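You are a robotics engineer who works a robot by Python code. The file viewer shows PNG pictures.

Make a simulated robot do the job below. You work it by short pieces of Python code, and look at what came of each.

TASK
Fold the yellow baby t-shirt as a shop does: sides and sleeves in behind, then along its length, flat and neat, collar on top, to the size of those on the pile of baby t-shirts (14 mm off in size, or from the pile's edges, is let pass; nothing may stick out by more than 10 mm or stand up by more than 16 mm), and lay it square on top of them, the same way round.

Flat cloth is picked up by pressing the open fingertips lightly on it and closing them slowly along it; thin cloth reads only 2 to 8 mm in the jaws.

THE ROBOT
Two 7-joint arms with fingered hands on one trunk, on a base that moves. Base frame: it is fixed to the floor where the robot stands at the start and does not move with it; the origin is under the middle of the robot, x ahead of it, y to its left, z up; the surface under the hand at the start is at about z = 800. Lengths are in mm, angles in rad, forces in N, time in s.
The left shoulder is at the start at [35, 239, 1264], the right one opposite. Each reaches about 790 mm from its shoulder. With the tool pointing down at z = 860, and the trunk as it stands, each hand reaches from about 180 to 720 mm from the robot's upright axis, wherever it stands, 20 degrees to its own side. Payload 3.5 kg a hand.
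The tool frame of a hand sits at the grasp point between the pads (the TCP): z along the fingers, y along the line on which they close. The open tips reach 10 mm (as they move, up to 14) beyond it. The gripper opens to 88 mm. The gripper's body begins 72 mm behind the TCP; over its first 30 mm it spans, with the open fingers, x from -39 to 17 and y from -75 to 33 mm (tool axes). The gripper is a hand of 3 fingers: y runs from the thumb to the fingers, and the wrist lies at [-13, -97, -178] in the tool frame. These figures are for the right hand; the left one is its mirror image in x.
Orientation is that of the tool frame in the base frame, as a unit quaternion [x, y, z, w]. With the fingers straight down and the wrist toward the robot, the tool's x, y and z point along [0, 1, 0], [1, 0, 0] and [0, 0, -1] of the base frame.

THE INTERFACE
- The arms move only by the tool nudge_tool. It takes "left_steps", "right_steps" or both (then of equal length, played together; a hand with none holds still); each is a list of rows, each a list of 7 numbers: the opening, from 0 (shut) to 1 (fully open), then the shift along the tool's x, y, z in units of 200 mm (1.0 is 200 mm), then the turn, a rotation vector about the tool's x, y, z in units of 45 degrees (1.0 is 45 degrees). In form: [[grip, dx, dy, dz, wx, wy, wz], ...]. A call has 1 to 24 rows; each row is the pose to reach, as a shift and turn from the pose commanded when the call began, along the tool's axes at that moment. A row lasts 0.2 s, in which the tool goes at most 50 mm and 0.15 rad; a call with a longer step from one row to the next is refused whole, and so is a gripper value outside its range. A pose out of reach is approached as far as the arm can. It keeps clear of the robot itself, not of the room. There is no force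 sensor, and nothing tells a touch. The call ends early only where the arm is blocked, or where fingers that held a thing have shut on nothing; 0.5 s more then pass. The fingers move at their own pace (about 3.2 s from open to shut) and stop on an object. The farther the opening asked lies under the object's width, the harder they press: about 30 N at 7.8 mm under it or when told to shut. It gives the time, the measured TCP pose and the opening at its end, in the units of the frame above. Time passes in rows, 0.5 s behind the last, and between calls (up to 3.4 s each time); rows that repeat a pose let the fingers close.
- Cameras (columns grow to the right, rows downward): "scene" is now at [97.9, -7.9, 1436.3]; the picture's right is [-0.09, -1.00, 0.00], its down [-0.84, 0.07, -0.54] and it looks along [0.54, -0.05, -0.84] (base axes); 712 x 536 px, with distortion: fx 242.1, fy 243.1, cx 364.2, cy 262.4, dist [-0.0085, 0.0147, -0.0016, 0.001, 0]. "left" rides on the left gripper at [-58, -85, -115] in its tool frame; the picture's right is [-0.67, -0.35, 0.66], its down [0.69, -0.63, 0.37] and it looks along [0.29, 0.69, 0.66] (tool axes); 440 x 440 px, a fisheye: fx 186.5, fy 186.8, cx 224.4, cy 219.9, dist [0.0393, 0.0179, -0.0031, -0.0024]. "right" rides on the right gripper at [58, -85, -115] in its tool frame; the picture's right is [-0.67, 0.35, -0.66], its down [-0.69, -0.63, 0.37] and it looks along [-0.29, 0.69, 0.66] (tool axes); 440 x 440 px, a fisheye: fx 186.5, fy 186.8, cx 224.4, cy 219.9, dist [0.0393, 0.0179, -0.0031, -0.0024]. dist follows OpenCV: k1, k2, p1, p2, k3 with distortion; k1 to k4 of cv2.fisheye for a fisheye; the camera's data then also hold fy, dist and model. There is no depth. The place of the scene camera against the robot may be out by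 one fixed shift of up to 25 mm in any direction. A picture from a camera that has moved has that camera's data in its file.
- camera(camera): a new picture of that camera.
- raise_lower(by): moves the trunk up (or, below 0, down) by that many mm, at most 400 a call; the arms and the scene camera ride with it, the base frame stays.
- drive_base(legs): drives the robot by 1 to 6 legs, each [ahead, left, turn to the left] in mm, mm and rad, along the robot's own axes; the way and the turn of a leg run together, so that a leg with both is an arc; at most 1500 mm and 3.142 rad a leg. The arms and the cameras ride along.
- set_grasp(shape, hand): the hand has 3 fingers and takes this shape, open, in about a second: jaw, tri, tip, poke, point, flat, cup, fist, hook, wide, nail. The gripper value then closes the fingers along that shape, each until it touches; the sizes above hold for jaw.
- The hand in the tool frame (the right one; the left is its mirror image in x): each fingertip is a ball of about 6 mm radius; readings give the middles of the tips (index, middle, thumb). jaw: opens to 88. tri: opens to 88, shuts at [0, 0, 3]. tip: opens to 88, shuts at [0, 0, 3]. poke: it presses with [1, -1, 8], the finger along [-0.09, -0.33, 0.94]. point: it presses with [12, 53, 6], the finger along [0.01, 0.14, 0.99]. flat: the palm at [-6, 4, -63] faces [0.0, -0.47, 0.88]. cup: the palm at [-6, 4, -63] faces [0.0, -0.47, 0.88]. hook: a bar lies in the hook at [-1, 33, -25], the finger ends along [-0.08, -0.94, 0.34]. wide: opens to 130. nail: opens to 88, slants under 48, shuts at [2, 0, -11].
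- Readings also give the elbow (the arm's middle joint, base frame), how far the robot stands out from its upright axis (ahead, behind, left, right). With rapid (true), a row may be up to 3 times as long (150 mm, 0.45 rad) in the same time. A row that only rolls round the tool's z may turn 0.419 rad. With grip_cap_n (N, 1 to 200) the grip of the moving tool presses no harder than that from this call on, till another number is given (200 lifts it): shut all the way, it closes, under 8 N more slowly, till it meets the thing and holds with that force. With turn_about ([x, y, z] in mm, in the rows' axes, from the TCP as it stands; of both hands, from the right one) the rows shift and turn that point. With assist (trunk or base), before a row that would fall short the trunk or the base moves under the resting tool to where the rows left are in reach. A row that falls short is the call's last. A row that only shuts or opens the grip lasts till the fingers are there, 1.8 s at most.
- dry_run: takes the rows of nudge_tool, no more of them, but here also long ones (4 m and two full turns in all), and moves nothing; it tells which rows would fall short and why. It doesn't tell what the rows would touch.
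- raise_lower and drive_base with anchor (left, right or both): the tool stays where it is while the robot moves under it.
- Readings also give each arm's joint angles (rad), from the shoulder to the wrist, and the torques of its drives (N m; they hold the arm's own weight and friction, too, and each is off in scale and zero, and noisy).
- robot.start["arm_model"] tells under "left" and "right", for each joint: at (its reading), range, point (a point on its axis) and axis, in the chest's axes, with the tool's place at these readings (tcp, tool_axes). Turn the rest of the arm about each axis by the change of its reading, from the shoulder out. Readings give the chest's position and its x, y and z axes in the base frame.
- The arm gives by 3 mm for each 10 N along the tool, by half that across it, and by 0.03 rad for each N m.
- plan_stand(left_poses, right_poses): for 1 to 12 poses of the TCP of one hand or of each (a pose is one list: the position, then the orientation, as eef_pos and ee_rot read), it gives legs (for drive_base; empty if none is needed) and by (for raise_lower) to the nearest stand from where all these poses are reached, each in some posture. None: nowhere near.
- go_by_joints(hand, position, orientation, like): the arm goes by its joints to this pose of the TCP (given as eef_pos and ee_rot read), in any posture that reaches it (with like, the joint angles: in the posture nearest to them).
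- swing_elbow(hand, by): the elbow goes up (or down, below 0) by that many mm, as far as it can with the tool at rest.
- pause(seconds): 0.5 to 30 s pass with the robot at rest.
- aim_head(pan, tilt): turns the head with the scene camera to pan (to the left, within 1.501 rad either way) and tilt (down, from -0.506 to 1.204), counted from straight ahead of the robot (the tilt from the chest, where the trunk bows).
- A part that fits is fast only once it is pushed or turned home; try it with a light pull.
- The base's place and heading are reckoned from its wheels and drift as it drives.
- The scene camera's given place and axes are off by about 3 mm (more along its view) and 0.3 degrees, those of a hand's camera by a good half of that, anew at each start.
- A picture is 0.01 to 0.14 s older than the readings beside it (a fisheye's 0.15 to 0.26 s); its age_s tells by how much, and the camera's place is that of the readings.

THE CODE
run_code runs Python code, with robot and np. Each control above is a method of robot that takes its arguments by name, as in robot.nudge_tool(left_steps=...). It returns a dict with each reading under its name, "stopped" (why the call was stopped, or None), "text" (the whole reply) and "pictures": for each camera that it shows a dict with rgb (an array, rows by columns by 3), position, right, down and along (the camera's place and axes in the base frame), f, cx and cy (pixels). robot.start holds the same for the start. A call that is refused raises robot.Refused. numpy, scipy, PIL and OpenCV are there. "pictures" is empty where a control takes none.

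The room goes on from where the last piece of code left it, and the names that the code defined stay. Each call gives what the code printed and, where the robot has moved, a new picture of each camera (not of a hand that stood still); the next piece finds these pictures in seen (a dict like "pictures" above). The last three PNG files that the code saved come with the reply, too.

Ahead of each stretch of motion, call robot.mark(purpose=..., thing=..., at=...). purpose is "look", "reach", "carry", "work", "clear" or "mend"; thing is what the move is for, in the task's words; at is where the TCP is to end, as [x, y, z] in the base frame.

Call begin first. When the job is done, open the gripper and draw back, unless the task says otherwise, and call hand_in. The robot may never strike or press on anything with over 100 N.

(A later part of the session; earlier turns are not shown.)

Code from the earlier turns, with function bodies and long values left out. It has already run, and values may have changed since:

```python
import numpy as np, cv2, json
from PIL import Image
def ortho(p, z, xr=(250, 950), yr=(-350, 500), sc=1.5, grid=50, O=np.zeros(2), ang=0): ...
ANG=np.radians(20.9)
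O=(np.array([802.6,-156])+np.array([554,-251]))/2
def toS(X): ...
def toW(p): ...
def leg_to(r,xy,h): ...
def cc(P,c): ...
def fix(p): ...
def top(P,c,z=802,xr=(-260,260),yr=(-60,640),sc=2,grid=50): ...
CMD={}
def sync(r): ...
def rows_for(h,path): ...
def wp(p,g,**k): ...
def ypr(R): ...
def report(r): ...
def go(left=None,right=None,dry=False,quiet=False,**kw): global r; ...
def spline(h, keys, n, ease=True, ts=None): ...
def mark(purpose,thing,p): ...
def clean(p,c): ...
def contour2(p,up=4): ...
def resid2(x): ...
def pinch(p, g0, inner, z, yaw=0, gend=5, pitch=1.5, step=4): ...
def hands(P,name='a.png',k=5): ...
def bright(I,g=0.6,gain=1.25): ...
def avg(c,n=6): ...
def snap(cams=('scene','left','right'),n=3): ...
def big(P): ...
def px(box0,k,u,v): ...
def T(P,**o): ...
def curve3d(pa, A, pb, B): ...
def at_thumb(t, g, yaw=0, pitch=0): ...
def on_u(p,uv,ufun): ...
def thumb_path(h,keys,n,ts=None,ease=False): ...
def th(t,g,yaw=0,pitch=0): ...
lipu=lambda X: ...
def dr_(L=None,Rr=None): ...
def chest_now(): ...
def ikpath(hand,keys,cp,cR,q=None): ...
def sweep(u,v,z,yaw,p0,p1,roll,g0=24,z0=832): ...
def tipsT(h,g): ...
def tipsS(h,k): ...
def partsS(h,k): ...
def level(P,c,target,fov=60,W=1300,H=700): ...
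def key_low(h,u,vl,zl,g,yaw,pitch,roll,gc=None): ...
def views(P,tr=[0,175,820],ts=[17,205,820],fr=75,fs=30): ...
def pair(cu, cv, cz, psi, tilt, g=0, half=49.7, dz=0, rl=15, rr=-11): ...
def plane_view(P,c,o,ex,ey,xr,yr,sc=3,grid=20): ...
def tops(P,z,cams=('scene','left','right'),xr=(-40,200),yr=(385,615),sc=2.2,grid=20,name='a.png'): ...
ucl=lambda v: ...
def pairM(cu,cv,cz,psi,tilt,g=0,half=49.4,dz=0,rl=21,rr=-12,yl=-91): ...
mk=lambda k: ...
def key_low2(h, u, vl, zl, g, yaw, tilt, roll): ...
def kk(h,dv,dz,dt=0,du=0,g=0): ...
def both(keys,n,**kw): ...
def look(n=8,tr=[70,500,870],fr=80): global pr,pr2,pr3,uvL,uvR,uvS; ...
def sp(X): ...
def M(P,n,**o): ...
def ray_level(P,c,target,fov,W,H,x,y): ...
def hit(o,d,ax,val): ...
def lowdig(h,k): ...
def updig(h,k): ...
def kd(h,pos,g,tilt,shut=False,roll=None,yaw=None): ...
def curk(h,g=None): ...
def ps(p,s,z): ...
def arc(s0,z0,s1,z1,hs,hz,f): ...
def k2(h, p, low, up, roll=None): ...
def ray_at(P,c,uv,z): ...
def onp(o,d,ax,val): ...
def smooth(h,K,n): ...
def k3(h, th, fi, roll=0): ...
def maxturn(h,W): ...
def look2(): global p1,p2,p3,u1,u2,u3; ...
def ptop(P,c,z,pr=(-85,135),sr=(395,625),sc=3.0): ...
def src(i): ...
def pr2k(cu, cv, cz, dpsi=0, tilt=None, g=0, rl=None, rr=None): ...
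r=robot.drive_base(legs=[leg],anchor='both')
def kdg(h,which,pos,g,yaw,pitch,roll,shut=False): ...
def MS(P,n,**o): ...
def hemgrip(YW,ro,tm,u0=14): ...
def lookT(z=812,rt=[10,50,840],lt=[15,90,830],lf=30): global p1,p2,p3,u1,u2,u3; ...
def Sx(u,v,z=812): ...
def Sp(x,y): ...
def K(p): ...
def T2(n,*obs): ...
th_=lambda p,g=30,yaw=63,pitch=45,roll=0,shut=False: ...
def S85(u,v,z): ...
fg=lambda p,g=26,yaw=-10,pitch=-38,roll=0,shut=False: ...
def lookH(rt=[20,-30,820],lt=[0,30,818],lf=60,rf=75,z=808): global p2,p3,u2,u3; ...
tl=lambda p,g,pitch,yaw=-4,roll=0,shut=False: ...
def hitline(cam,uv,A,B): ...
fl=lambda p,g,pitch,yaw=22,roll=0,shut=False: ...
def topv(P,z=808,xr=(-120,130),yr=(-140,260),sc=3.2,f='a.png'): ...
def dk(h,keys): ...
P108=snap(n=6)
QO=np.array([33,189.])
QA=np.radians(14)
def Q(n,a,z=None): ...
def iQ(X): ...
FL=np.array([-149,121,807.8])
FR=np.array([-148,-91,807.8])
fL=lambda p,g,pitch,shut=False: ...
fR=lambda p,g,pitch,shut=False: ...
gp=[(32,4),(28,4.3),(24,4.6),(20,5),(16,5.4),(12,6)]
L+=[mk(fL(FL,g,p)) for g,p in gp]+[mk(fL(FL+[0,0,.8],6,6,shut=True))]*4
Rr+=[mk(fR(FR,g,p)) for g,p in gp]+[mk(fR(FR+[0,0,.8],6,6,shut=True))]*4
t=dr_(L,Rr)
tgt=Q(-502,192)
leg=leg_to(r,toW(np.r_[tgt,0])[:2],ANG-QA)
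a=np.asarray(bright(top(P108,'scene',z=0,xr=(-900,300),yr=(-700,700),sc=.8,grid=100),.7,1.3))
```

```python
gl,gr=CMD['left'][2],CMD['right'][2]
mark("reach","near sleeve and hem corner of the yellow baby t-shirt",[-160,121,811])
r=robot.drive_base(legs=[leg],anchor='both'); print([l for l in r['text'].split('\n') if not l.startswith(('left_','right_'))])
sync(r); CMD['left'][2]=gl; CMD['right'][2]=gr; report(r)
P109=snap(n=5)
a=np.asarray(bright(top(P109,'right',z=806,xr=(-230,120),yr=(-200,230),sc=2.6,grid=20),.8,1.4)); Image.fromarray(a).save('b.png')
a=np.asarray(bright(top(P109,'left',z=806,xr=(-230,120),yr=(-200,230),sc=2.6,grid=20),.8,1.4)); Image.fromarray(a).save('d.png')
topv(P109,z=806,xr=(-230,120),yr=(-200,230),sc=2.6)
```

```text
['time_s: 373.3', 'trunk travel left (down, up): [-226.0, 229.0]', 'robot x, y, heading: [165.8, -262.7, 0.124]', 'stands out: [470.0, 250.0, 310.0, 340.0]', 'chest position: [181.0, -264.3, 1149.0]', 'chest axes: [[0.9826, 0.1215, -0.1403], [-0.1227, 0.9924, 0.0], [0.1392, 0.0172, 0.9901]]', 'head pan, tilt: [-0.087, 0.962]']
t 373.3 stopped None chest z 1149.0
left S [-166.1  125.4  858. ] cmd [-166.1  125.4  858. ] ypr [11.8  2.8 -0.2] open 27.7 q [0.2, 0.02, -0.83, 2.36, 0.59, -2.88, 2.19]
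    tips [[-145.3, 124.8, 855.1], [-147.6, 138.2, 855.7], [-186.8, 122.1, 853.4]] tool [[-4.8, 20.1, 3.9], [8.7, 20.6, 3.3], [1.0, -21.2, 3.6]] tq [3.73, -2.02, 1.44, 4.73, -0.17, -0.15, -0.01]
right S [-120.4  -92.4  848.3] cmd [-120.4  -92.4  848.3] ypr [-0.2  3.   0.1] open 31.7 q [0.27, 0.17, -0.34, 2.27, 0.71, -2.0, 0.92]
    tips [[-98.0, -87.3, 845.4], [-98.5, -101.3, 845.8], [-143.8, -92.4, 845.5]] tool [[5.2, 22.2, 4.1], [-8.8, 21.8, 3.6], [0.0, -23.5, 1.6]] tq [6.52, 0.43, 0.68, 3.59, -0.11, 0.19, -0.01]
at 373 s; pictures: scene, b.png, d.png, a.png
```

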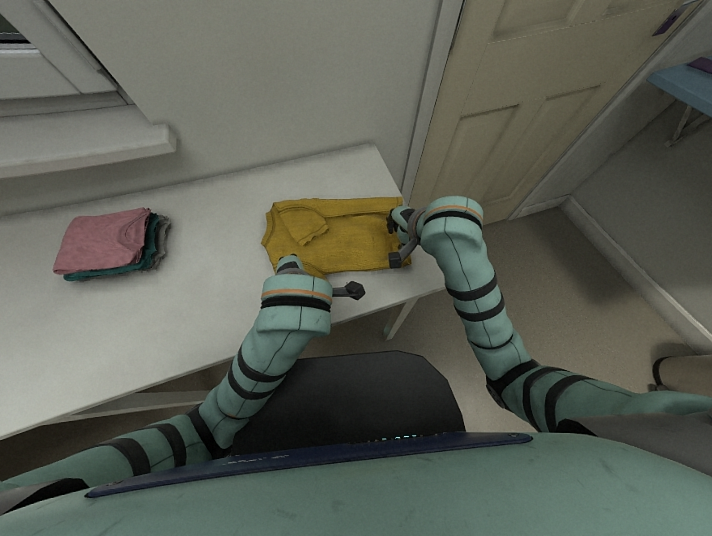

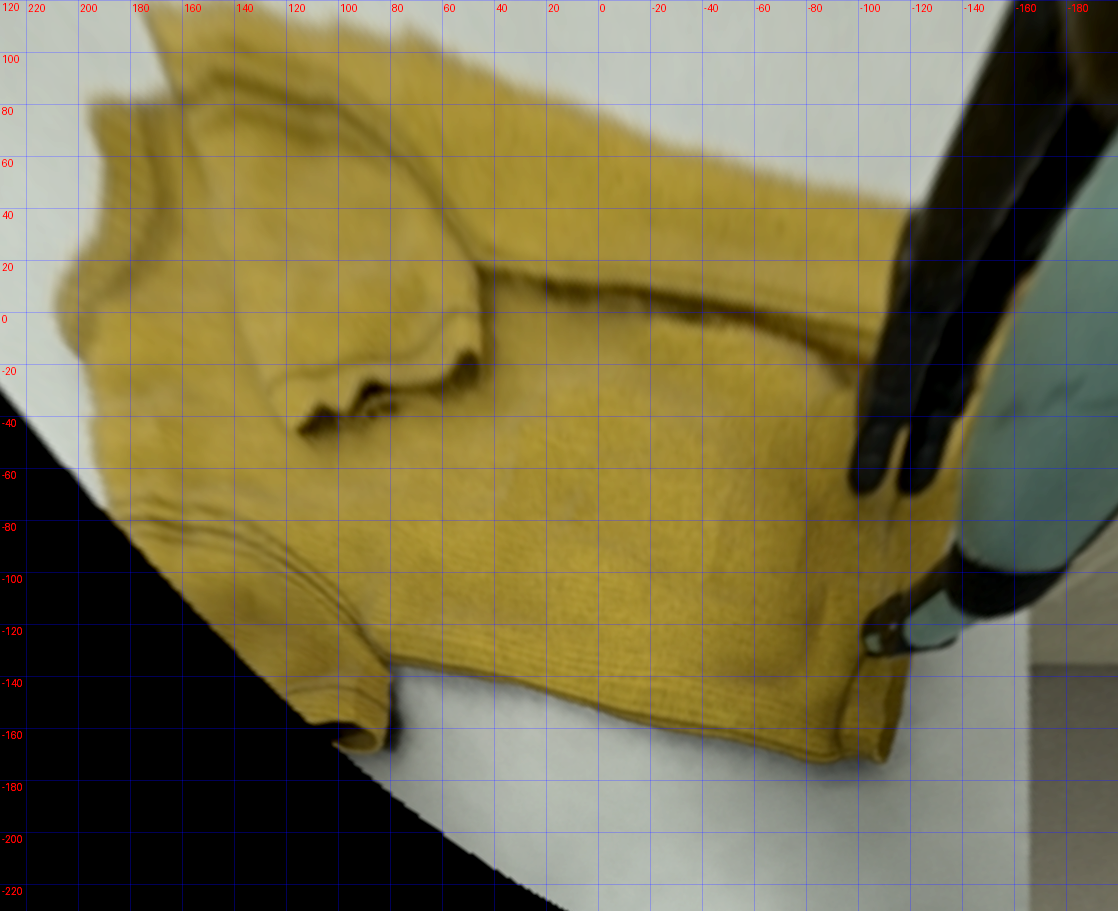

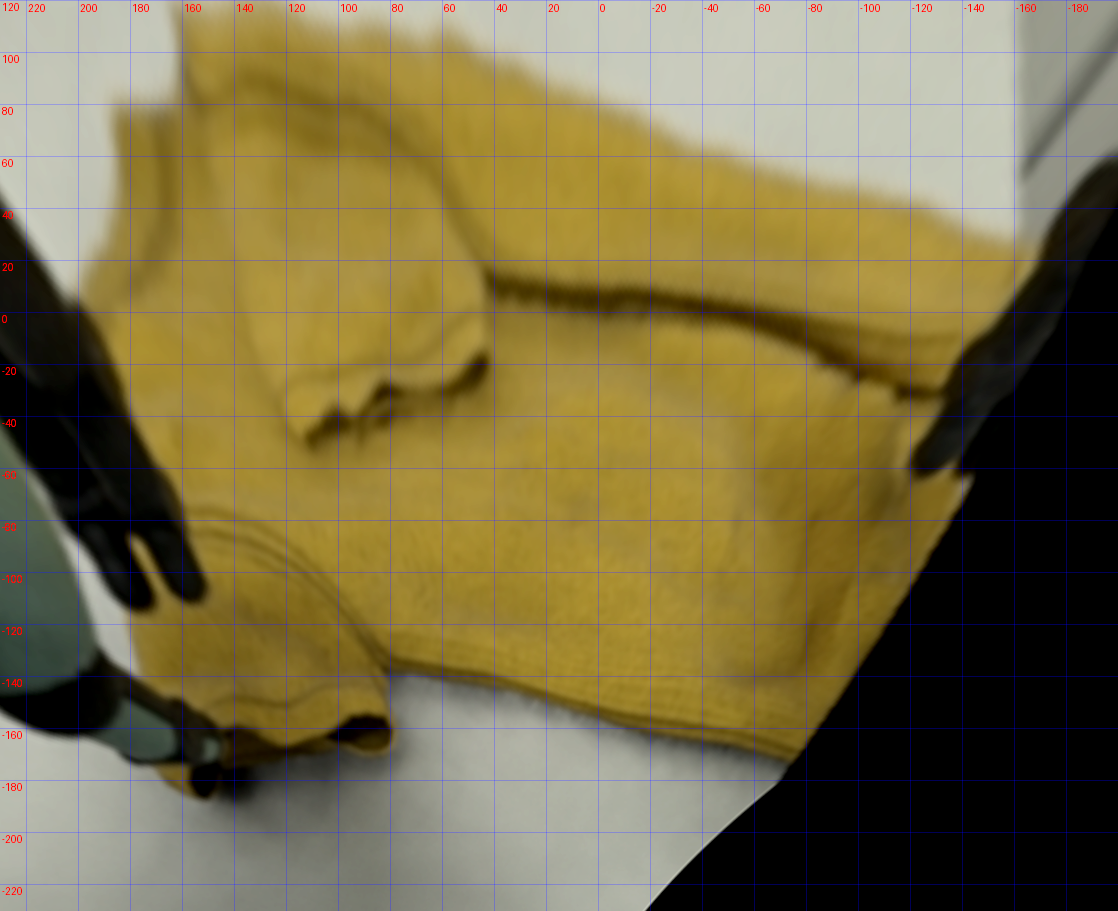

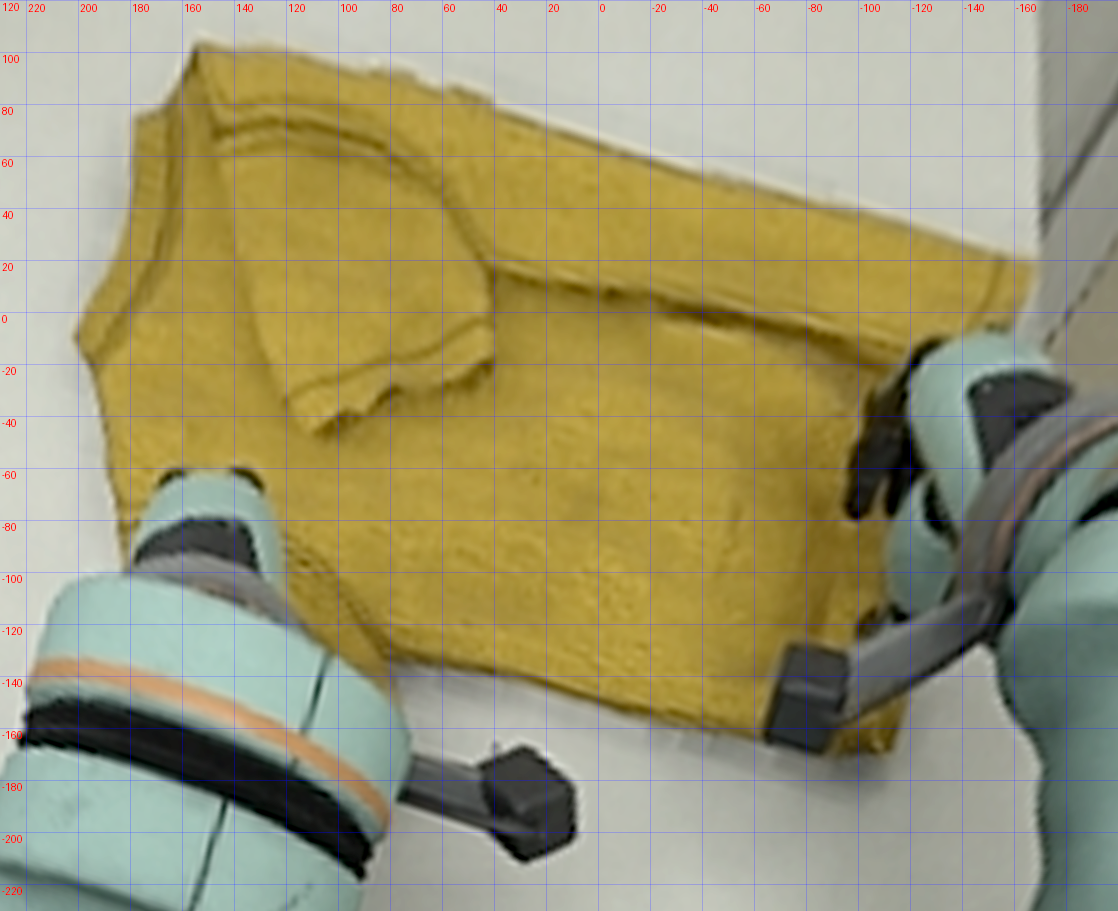

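```python
FL=np.array([-148,121,807.8]); FR=np.array([-144,-98,807.8])
L=spline('left',[fL(FL+[0,0,28],32,4),fL(FL,32,4)],9,ts=[0,.5,1],ease=False)
Rr=spline('right',[fR(FR+[2,0,22],32,4),fR(FR,32,4)],9,ts=[0,.6,1],ease=False)
L+=[mk(fL(FL,g,p)) for g,p in gp]+[mk(fL(FL+[0,0,.8],6,6,shut=True))]*4
Rr+=[mk(fR(FR,g,p)) for g,p in gp]+[mk(fR(FR+[0,0,.8],6,6,shut=True))]*4
t=dr_(L,Rr); print(t,maxturn('left',L),maxturn('right',Rr))
print([j['range'] for j in robot.start['arm_model']['left']['joints']] if 'joints' in robot.start['arm_model']['left'] else robot.start['arm_model']['left'].keys())
if t.startswith('every row'):
    go(L,Rr,grip_cap_n=14)
    P110=snap(n=4)
    I,p2,u2=level(P110,'right',[-152,-95,812],fov=55,W=1200,H=700); Image.fromarray(np.asarray(bright(I,.8,1.6))).save('b.png')
    I,p3,u3=level(P110,'left',[-157,121,812],fov=55,W=1200,H=700); Image.fromarray(np.asarray(bright(I,.8,1.6))).save('d.png')
```

```text
every row is in reach 0.07931385610454439 0.06436827094620622
dict_keys(['at', 'range', 'point', 'axis', 'slides', 'tcp', 'tool_axes'])
["left joints allow a turn about the tool's z of: [6.283, -0.698]", "right joints allow a turn about the tool's z of: [0.698, -5.585]"]
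t 377.6 stopped None chest z 1149.3
left S [-157.3  118.9  812.7] cmd [-157.1  119.3  811.5] ypr [-1.7  5.9 -0.2] open 0.0 q [0.31, 0.34, -0.96, 2.32, 0.5, -2.41, 2.05]
    tips [[-152.4, 113.5, 808.7], [-153.2, 127.4, 808.6], [-163.1, 119.6, 808.9]] tool [[-5.3, 4.6, 4.5], [8.6, 3.4, 4.4], [0.5, -6.2, 3.2]] tq [3.17, 0.21, 2.93, 4.42, 0.11, 0.02, -0.07]
right S [-152.3  -94.3  811.6] cmd [-152.4  -94.   811.5] ypr [-12.8   6.1  -0.3] open 7.9 q [0.13, 0.29, -0.53, 2.31, 0.39, -1.85, 1.18]
    tips [[-142.7, -90.9, 809.5], [-146.4, -104.8, 810.9], [-155.4, -91.9, 811.1]] tool [[5.4, 8.4, 3.0], [-9.0, 8.0, 1.6], [1.6, -3.5, 0.1]] tq [4.2, 0.33, 0.63, 3.7, -0.28, 0.06, -0.03]
at 378 s; pictures: scene, right, left, b.png, d.png
```

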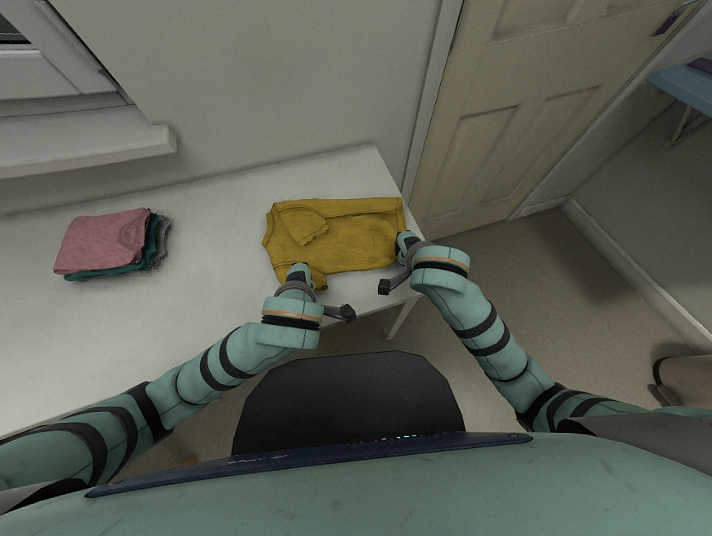

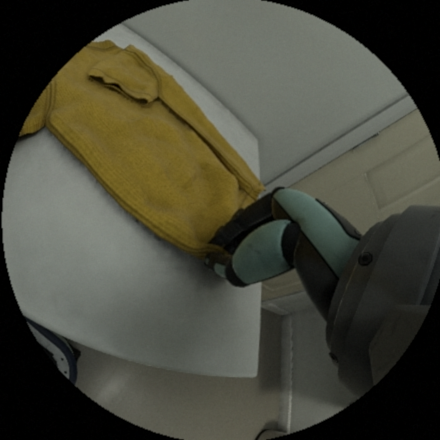

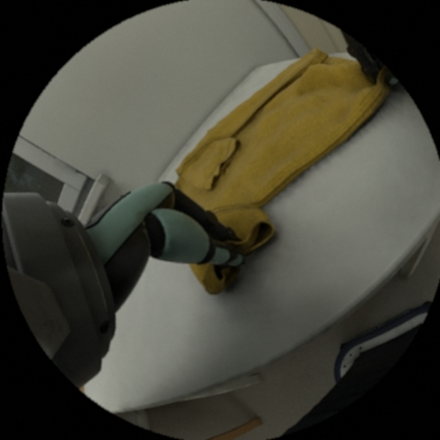

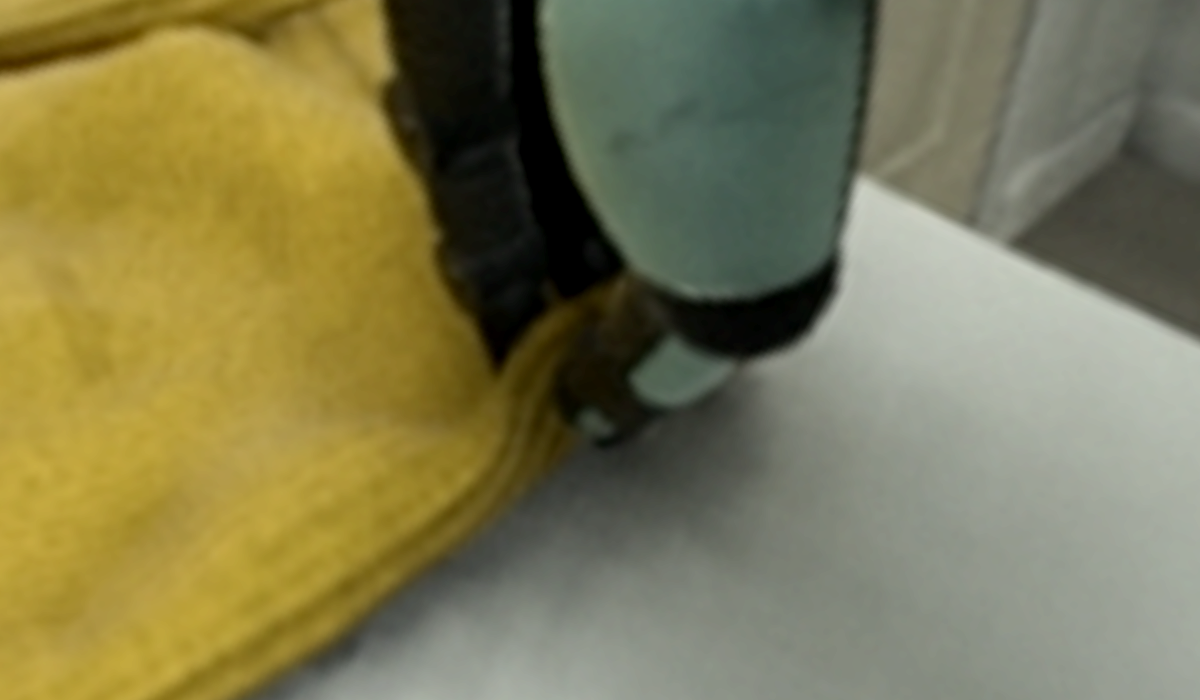

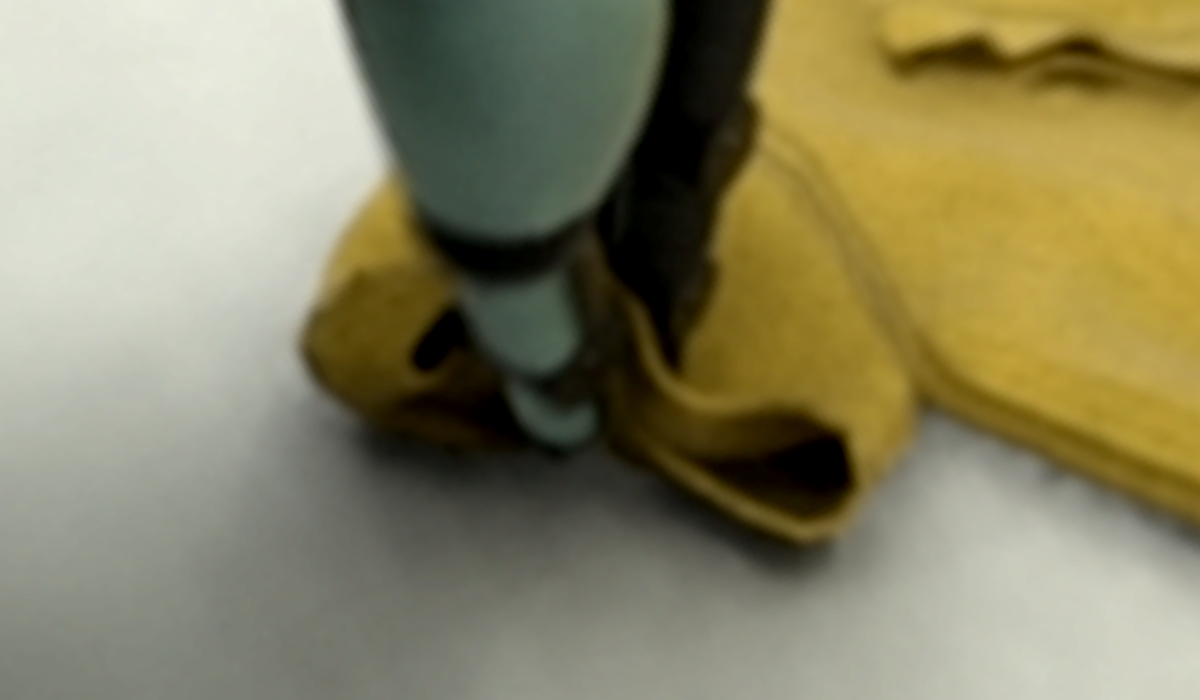

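```python
print(np.round(curk('left'),1),np.round(curk('right'),1),iQ(curk('left')),iQ(curk('right')))
def qk(n,a,z,g,yaw,pitch,roll=0): return tuple(Q(n,a,z))+(g,yaw,pitch,roll)
ts=[0,.17,.34,.55,.76,.9,1]
L=spline('left',[qk(-164,114,843,0,-4,6),qk(-138,114,878,0,-8,3),qk(-80,114,897,0,-13,-6),qk(-26,114,881,0,-18,-22),qk(-2,114,858,0,-21,-35),qk(6,114,843,0,-22,-42)],22,ts=ts)
Rr=spline('right',[qk(-111,320,824,0,-13,6),qk(-103,320,835,0,-13,2),qk(-82,320,842,0,-13,-10),qk(-60,320,839,0,-13,-26),qk(-48,320,833,0,-13,-37),qk(-43,320,828,0,-13,-43)],22,ts=ts)
t=dr_(L,Rr); print(t,maxturn('left',L),maxturn('right',Rr))
def qtop(P,c='scene',z=812,xr=(-130,110),yr=(-380,40),sc=3,grid=20):
    return ortho(cc(P,c),z,xr=xr,yr=yr,sc=sc,O=toW(np.r_[QO,0])[:len(O)],ang=ANG-QA,grid=grid)
def qv(P,c='scene',f='a.png',g=.7,k=1.3,**kw): Image.fromarray(np.asarray(bright(qtop(P,c,**kw),g,k))).save(f)
if t.startswith('every row'):
    mark("work","fold the near side and sleeve of the yellow baby t-shirt in",list(Q(6,114,843)))
    go(L,Rr)
    P111=snap(n=5); qv(P111); qv(P111,'left','d.png'); qv(P111,'right','b.png')
```

```text
[-157.1  119.3  811.5    0.    -2.     6.     0. ] [-152.4  -94.   811.5    0.   -13.     6.     0. ] [-167.6  113.6] [-111.4  319.5]
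every row is in reach 0.08498870159348619 0.07946022411536181
["left joints allow a turn about the tool's z of: [1.222, -0.349]", "right joints allow a turn about the tool's z of: [1.396, -1.92]"]
t 383.4 stopped None chest z 1149.4
left S [ 12.   76.1 842.6] cmd [ 11.2  76.9 843. ] ypr [-22.  -41.7   0.2] open 0.0 q [0.97, -0.12, 0.06, 1.19, 1.23, -2.82, 1.4]
    tips [[9.4, 71.9, 837.2], [14.3, 86.9, 839.6], [7.0, 79.6, 843.0]] tool [[-4.9, 3.0, 4.5], [10.8, 0.6, 3.5], [1.3, -4.7, 3.6]] tq [12.88, 0.61, 1.23, 5.72, 0.18, -0.03, -0.02]
right S [ -85.8 -111.4  827.7] cmd [ -86.1 -111.1  828. ] ypr [-12.6 -43.1   0.3] open 7.6 q [0.84, 0.4, -0.48, 1.52, 1.88, -2.66, 1.83]
    tips [[-80.6, -107.0, 819.8], [-83.5, -123.0, 820.8], [-88.0, -109.3, 830.0]] tool [[5.4, 8.4, 3.0], [-10.8, 8.2, 1.7], [1.6, -3.5, 0.1]] tq [12.57, 2.86, 2.66, 3.48, 0.02, -0.06, 0.0]
at 384 s; pictures: scene, right, left, a.png, d.png, b.png
```

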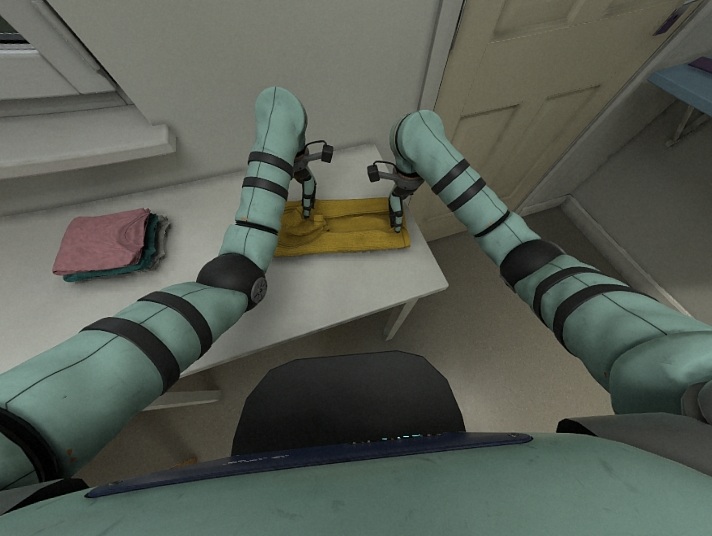

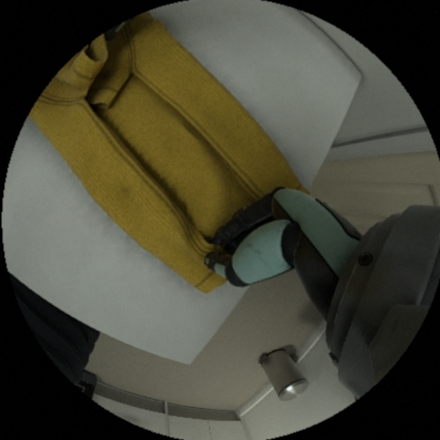

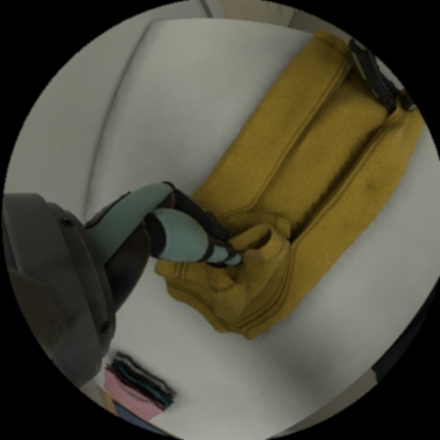

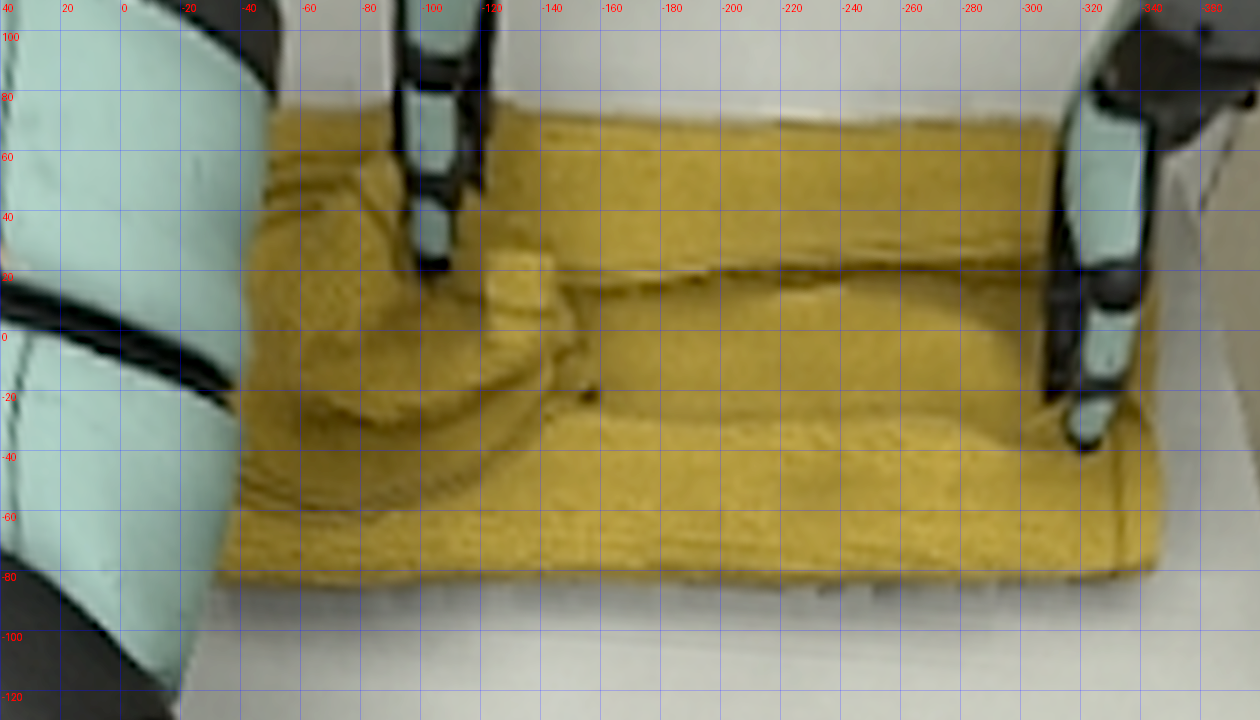

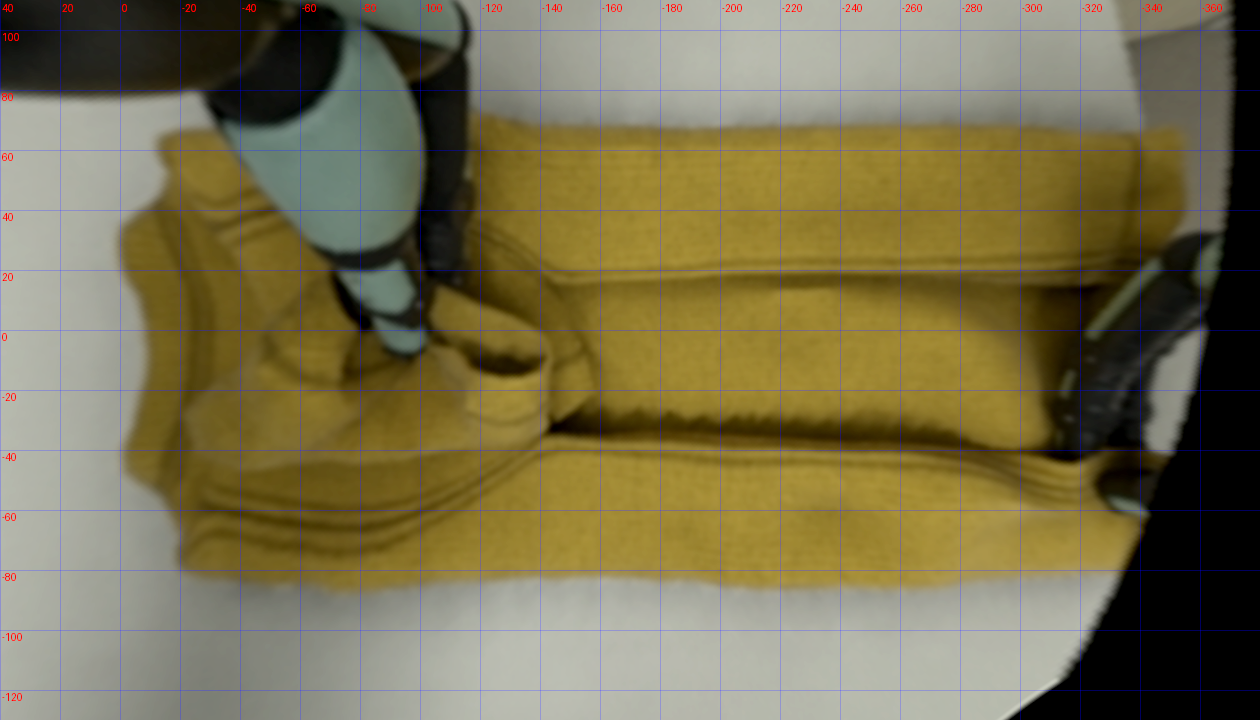

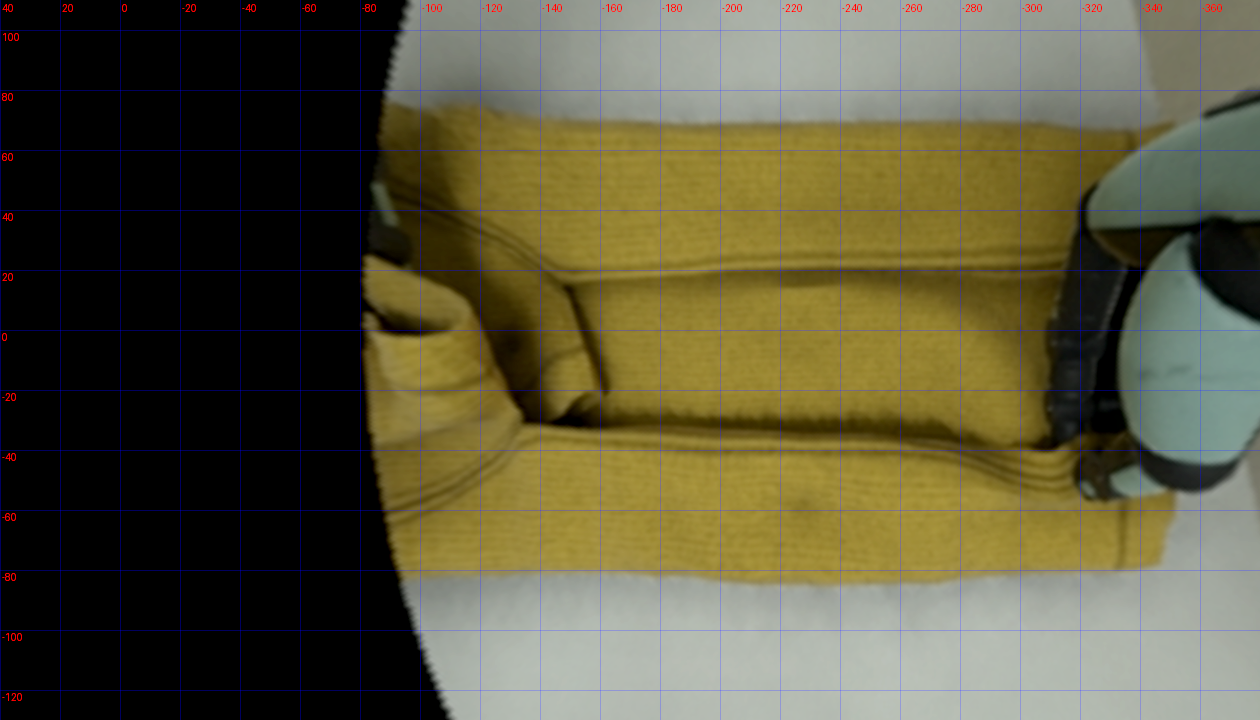

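```python
L=spline('left',[qk(14,114,838,0,-22,-43),qk(21,114,832,0,-22,-44)],5)
Rr=spline('right',[qk(-40,320,826,0,-13,-44),qk(-38,320,824,0,-13,-44)],5)
t=dr_(L,Rr); print(t)
if t.startswith('every row'):
    go(L,Rr)
    P112=snap(n=5); qv(P112,'left','a.png',z=814,xr=(-110,100),yr=(-220,30),sc=4)
    I,p2,u2=level(P112,'right',Q(0,110,820),fov=50,W=1200,H=700); Image.fromarray(np.asarray(bright(I,.8,1.6))).save('b.png')
    qv(P112,'scene','d.png')
```

```text
every row is in reach
["left joints allow a turn about the tool's z of: [1.047, -0.873]", "right joints allow a turn about the tool's z of: [1.047, -1.745]"]
t 387.8 stopped None chest z 1149.9
left S [ 25.9  72.9 832.5] cmd [ 25.8  73.3 832. ] ypr [-21.9 -43.8   0.2] open 0.0 q [1.05, 0.03, -0.15, 1.02, 1.33, -2.57, 1.34]
    tips [[23.2, 68.8, 827.2], [28.1, 83.7, 829.6], [21.1, 75.9, 832.2]] tool [[-4.9, 3.0, 4.5], [10.8, 0.6, 3.5], [0.9, -3.8, 4.1]] tq [13.28, 2.54, 2.33, 5.47, 0.06, 0.09, -0.07]
right S [ -80.9 -112.9  823.9] cmd [ -81.3 -112.3  824. ] ypr [-13.2 -43.5  -0.3] open 7.6 q [0.9, 0.47, -0.6, 1.48, 1.86, -2.47, 1.74]
    tips [[-75.8, -108.5, 815.9], [-78.7, -124.5, 817.1], [-83.1, -110.7, 826.2]] tool [[5.4, 8.4, 3.0], [-10.8, 8.2, 1.7], [1.6, -3.5, 0.1]] tq [13.21, 2.76, 3.51, 2.48, -0.03, 0.04, -0.05]
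at 388 s; pictures: scene, right, left, a.png, b.png, d.png
```

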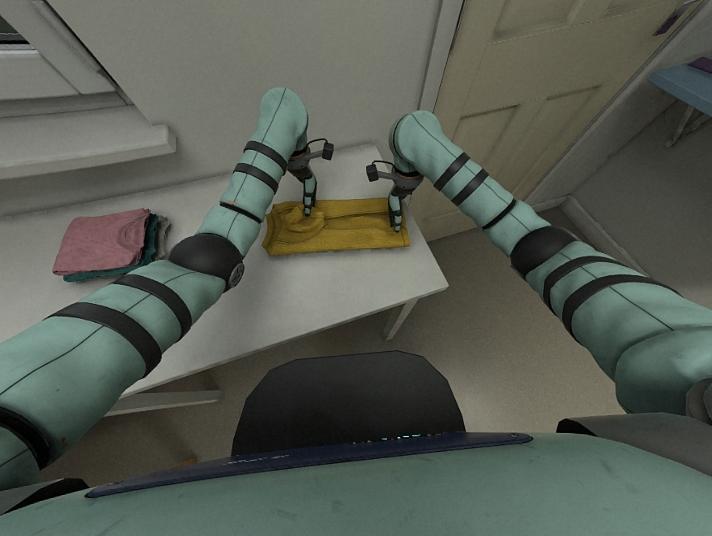

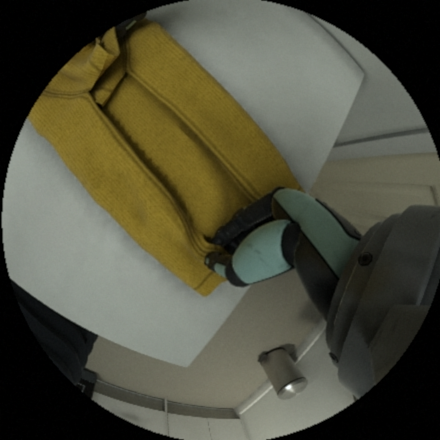

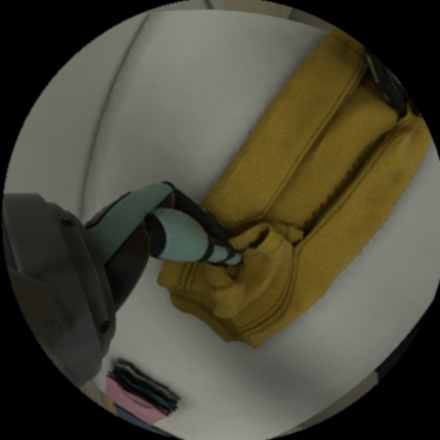

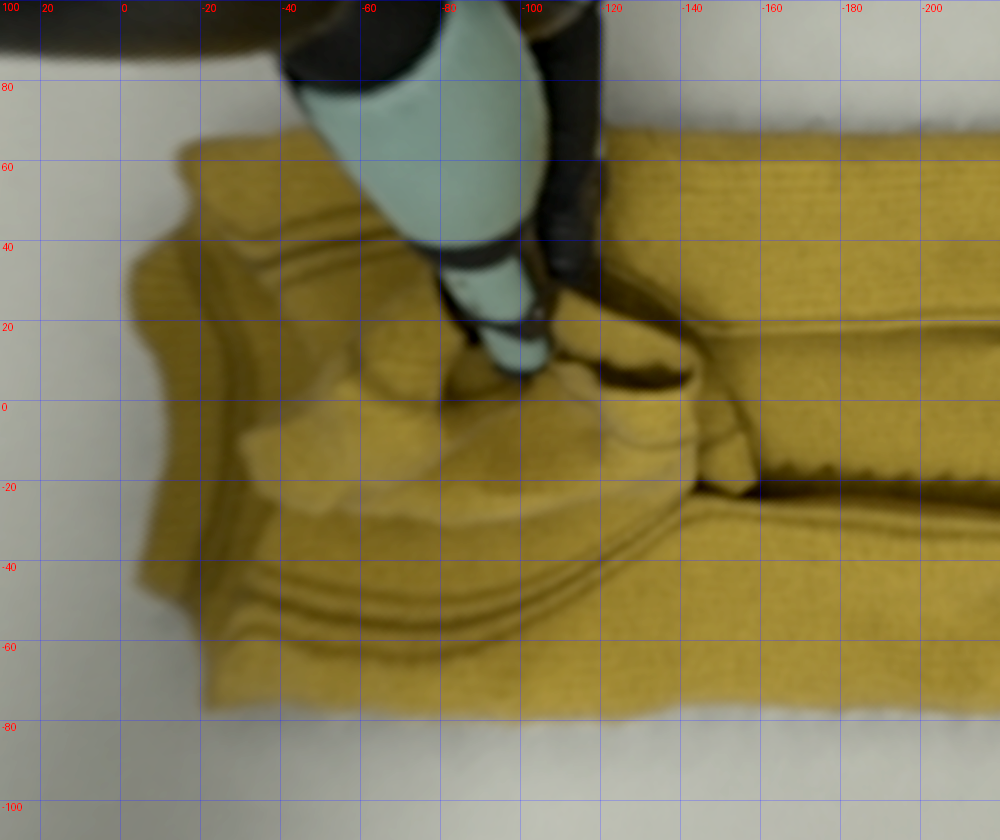

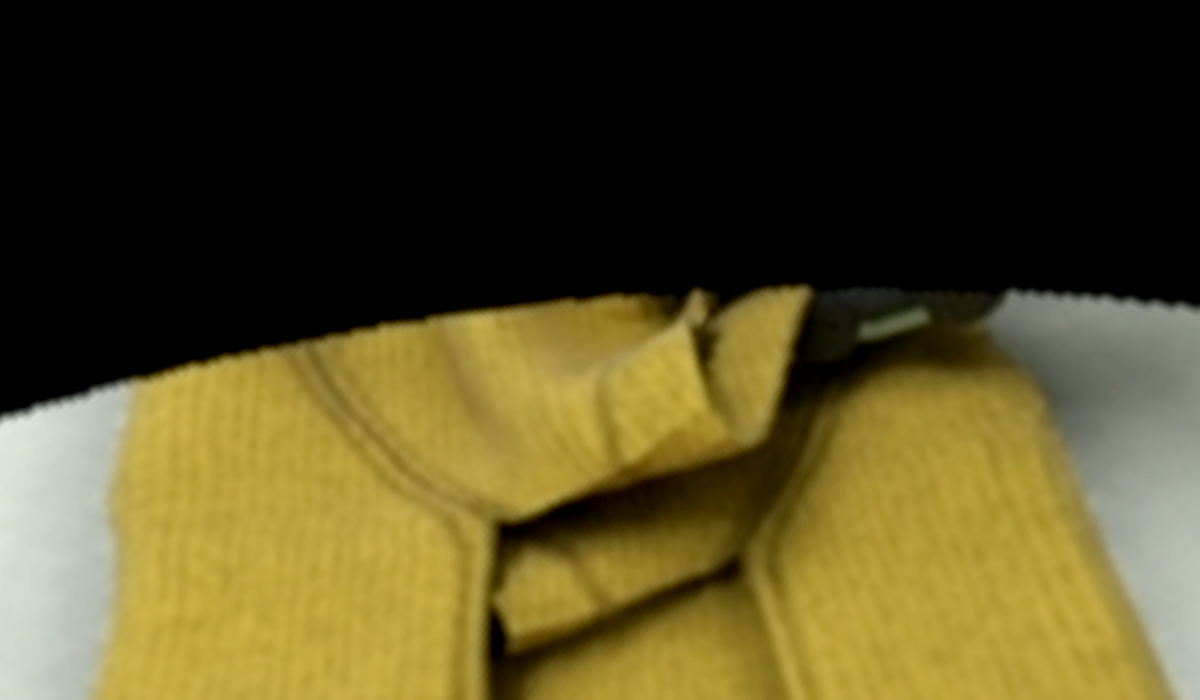

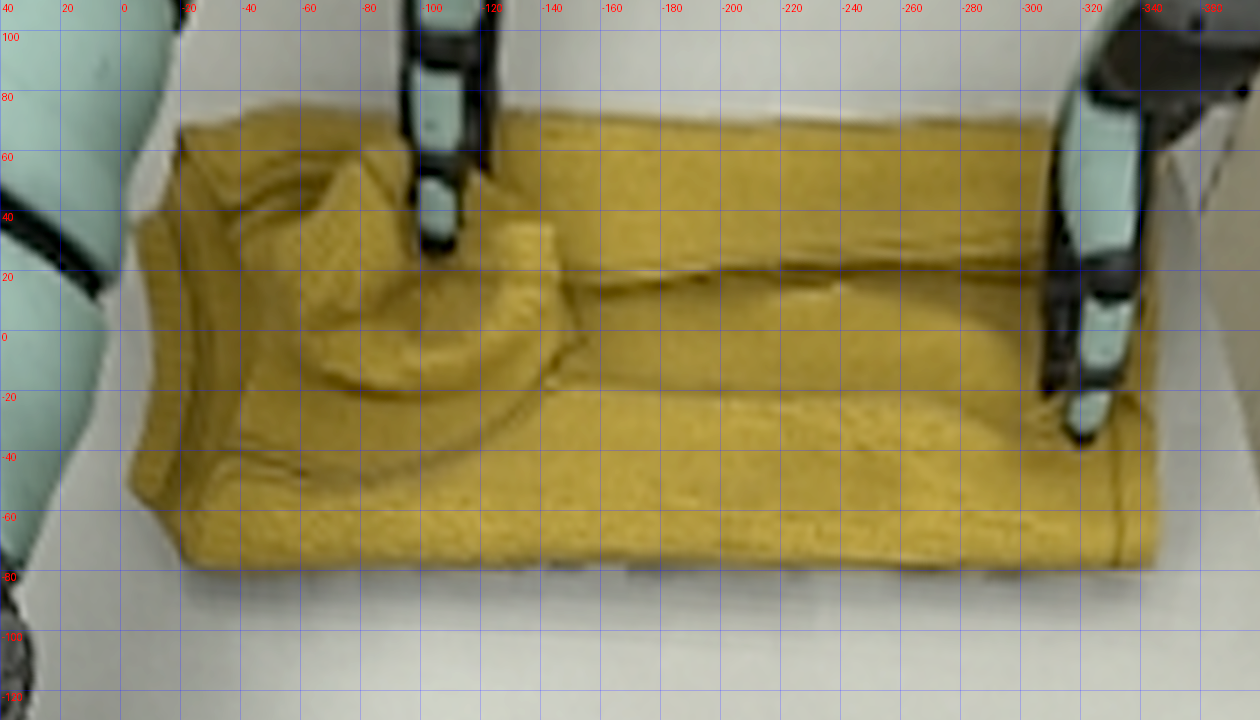

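```python
nv=np.array([np.cos(QA),-np.sin(QA),0]); av=np.array([-np.sin(QA),-np.cos(QA),0]); zv=np.array([0,0,1.])
kl=qk(23,114,829,0,-22,-44); kr=qk(-37,320,822,0,-13,-44)
f_l=tipsS('left',(*kl[:3],2,*kl[4:]))[:2].mean(0); f_r=tipsS('right',(*kr[:3],5,*kr[4:]))[:2].mean(0); print(f_l,f_r)
L=[mk(kl)]+[mk(kdg('left','fing',f_l,g,-22,-44,0)) for g in (14,18,20,20)]+[mk(kdg('left','fing',f_l+d*nv+h*zv,20,-22,-44,0)) for d,h in ((4,0),(9,1),(15,3))]
Rr=[mk(kr)]+[mk(kdg('right','fing',f_r,g,-13,-44,0)) for g in (14,18,20,20)]+[mk(kdg('right','fing',f_r+d*nv+h*zv,20,-13,-44,0)) for d,h in ((4,0),(9,1),(15,3))]
t=dr_(L,Rr); print(t)
if t.startswith('every row'):
    mark("clear","near side of the yellow baby t-shirt",list(Q(50,114,850)))
    go(L,Rr)
    P113=snap(n=5); qv(P113,'left','a.png',z=814,xr=(-110,100),yr=(-220,30),sc=4)
    qv(P113,'right','b.png',z=812,xr=(-110,100),yr=(-380,-130),sc=4)
    qv(P113,'scene','d.png')
```

```text
[ 30.5  73.9 821.6] [ -77.6 -115.2  813.6]
every row is in reach
["left joints allow a turn about the tool's z of: [0.873, -0.873]", "right joints allow a turn about the tool's z of: [1.047, -1.745]"]
t 390.6 stopped None chest z 1149.4
left S [ 36.6  71.2 838.1] cmd [ 36.3  71.6 838.3] ypr [-22.  -43.9   0.1] open 20.5 q [1.13, 0.15, -0.37, 0.95, 1.49, -2.42, 1.33]
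    tips [[44.5, 62.8, 825.1], [48.8, 75.9, 825.5], [23.7, 76.4, 847.4]] tool [[-4.9, 16.5, 2.1], [8.9, 15.6, 2.5], [0.0, -16.5, 2.9]] tq [13.73, 3.36, 3.94, 5.31, 0.15, 0.02, 0.0]
right S [ -70.7 -115.5  830.1] cmd [ -71.  -115.   830.2] ypr [-13.  -44.2  -0.1] open 20.5 q [0.95, 0.47, -0.61, 1.43, 1.87, -2.45, 1.71]
    tips [[-61.3, -112.7, 817.4], [-63.5, -126.7, 816.4], [-84.6, -112.5, 840.4]] tool [[4.8, 15.0, 3.1], [-9.3, 16.4, 3.2], [-0.2, -17.3, 2.5]] tq [13.53, 3.93, 3.17, 2.87, -0.03, 0.01, -0.02]
at 391 s; pictures: scene, right, left, a.png, b.png, d.png
```

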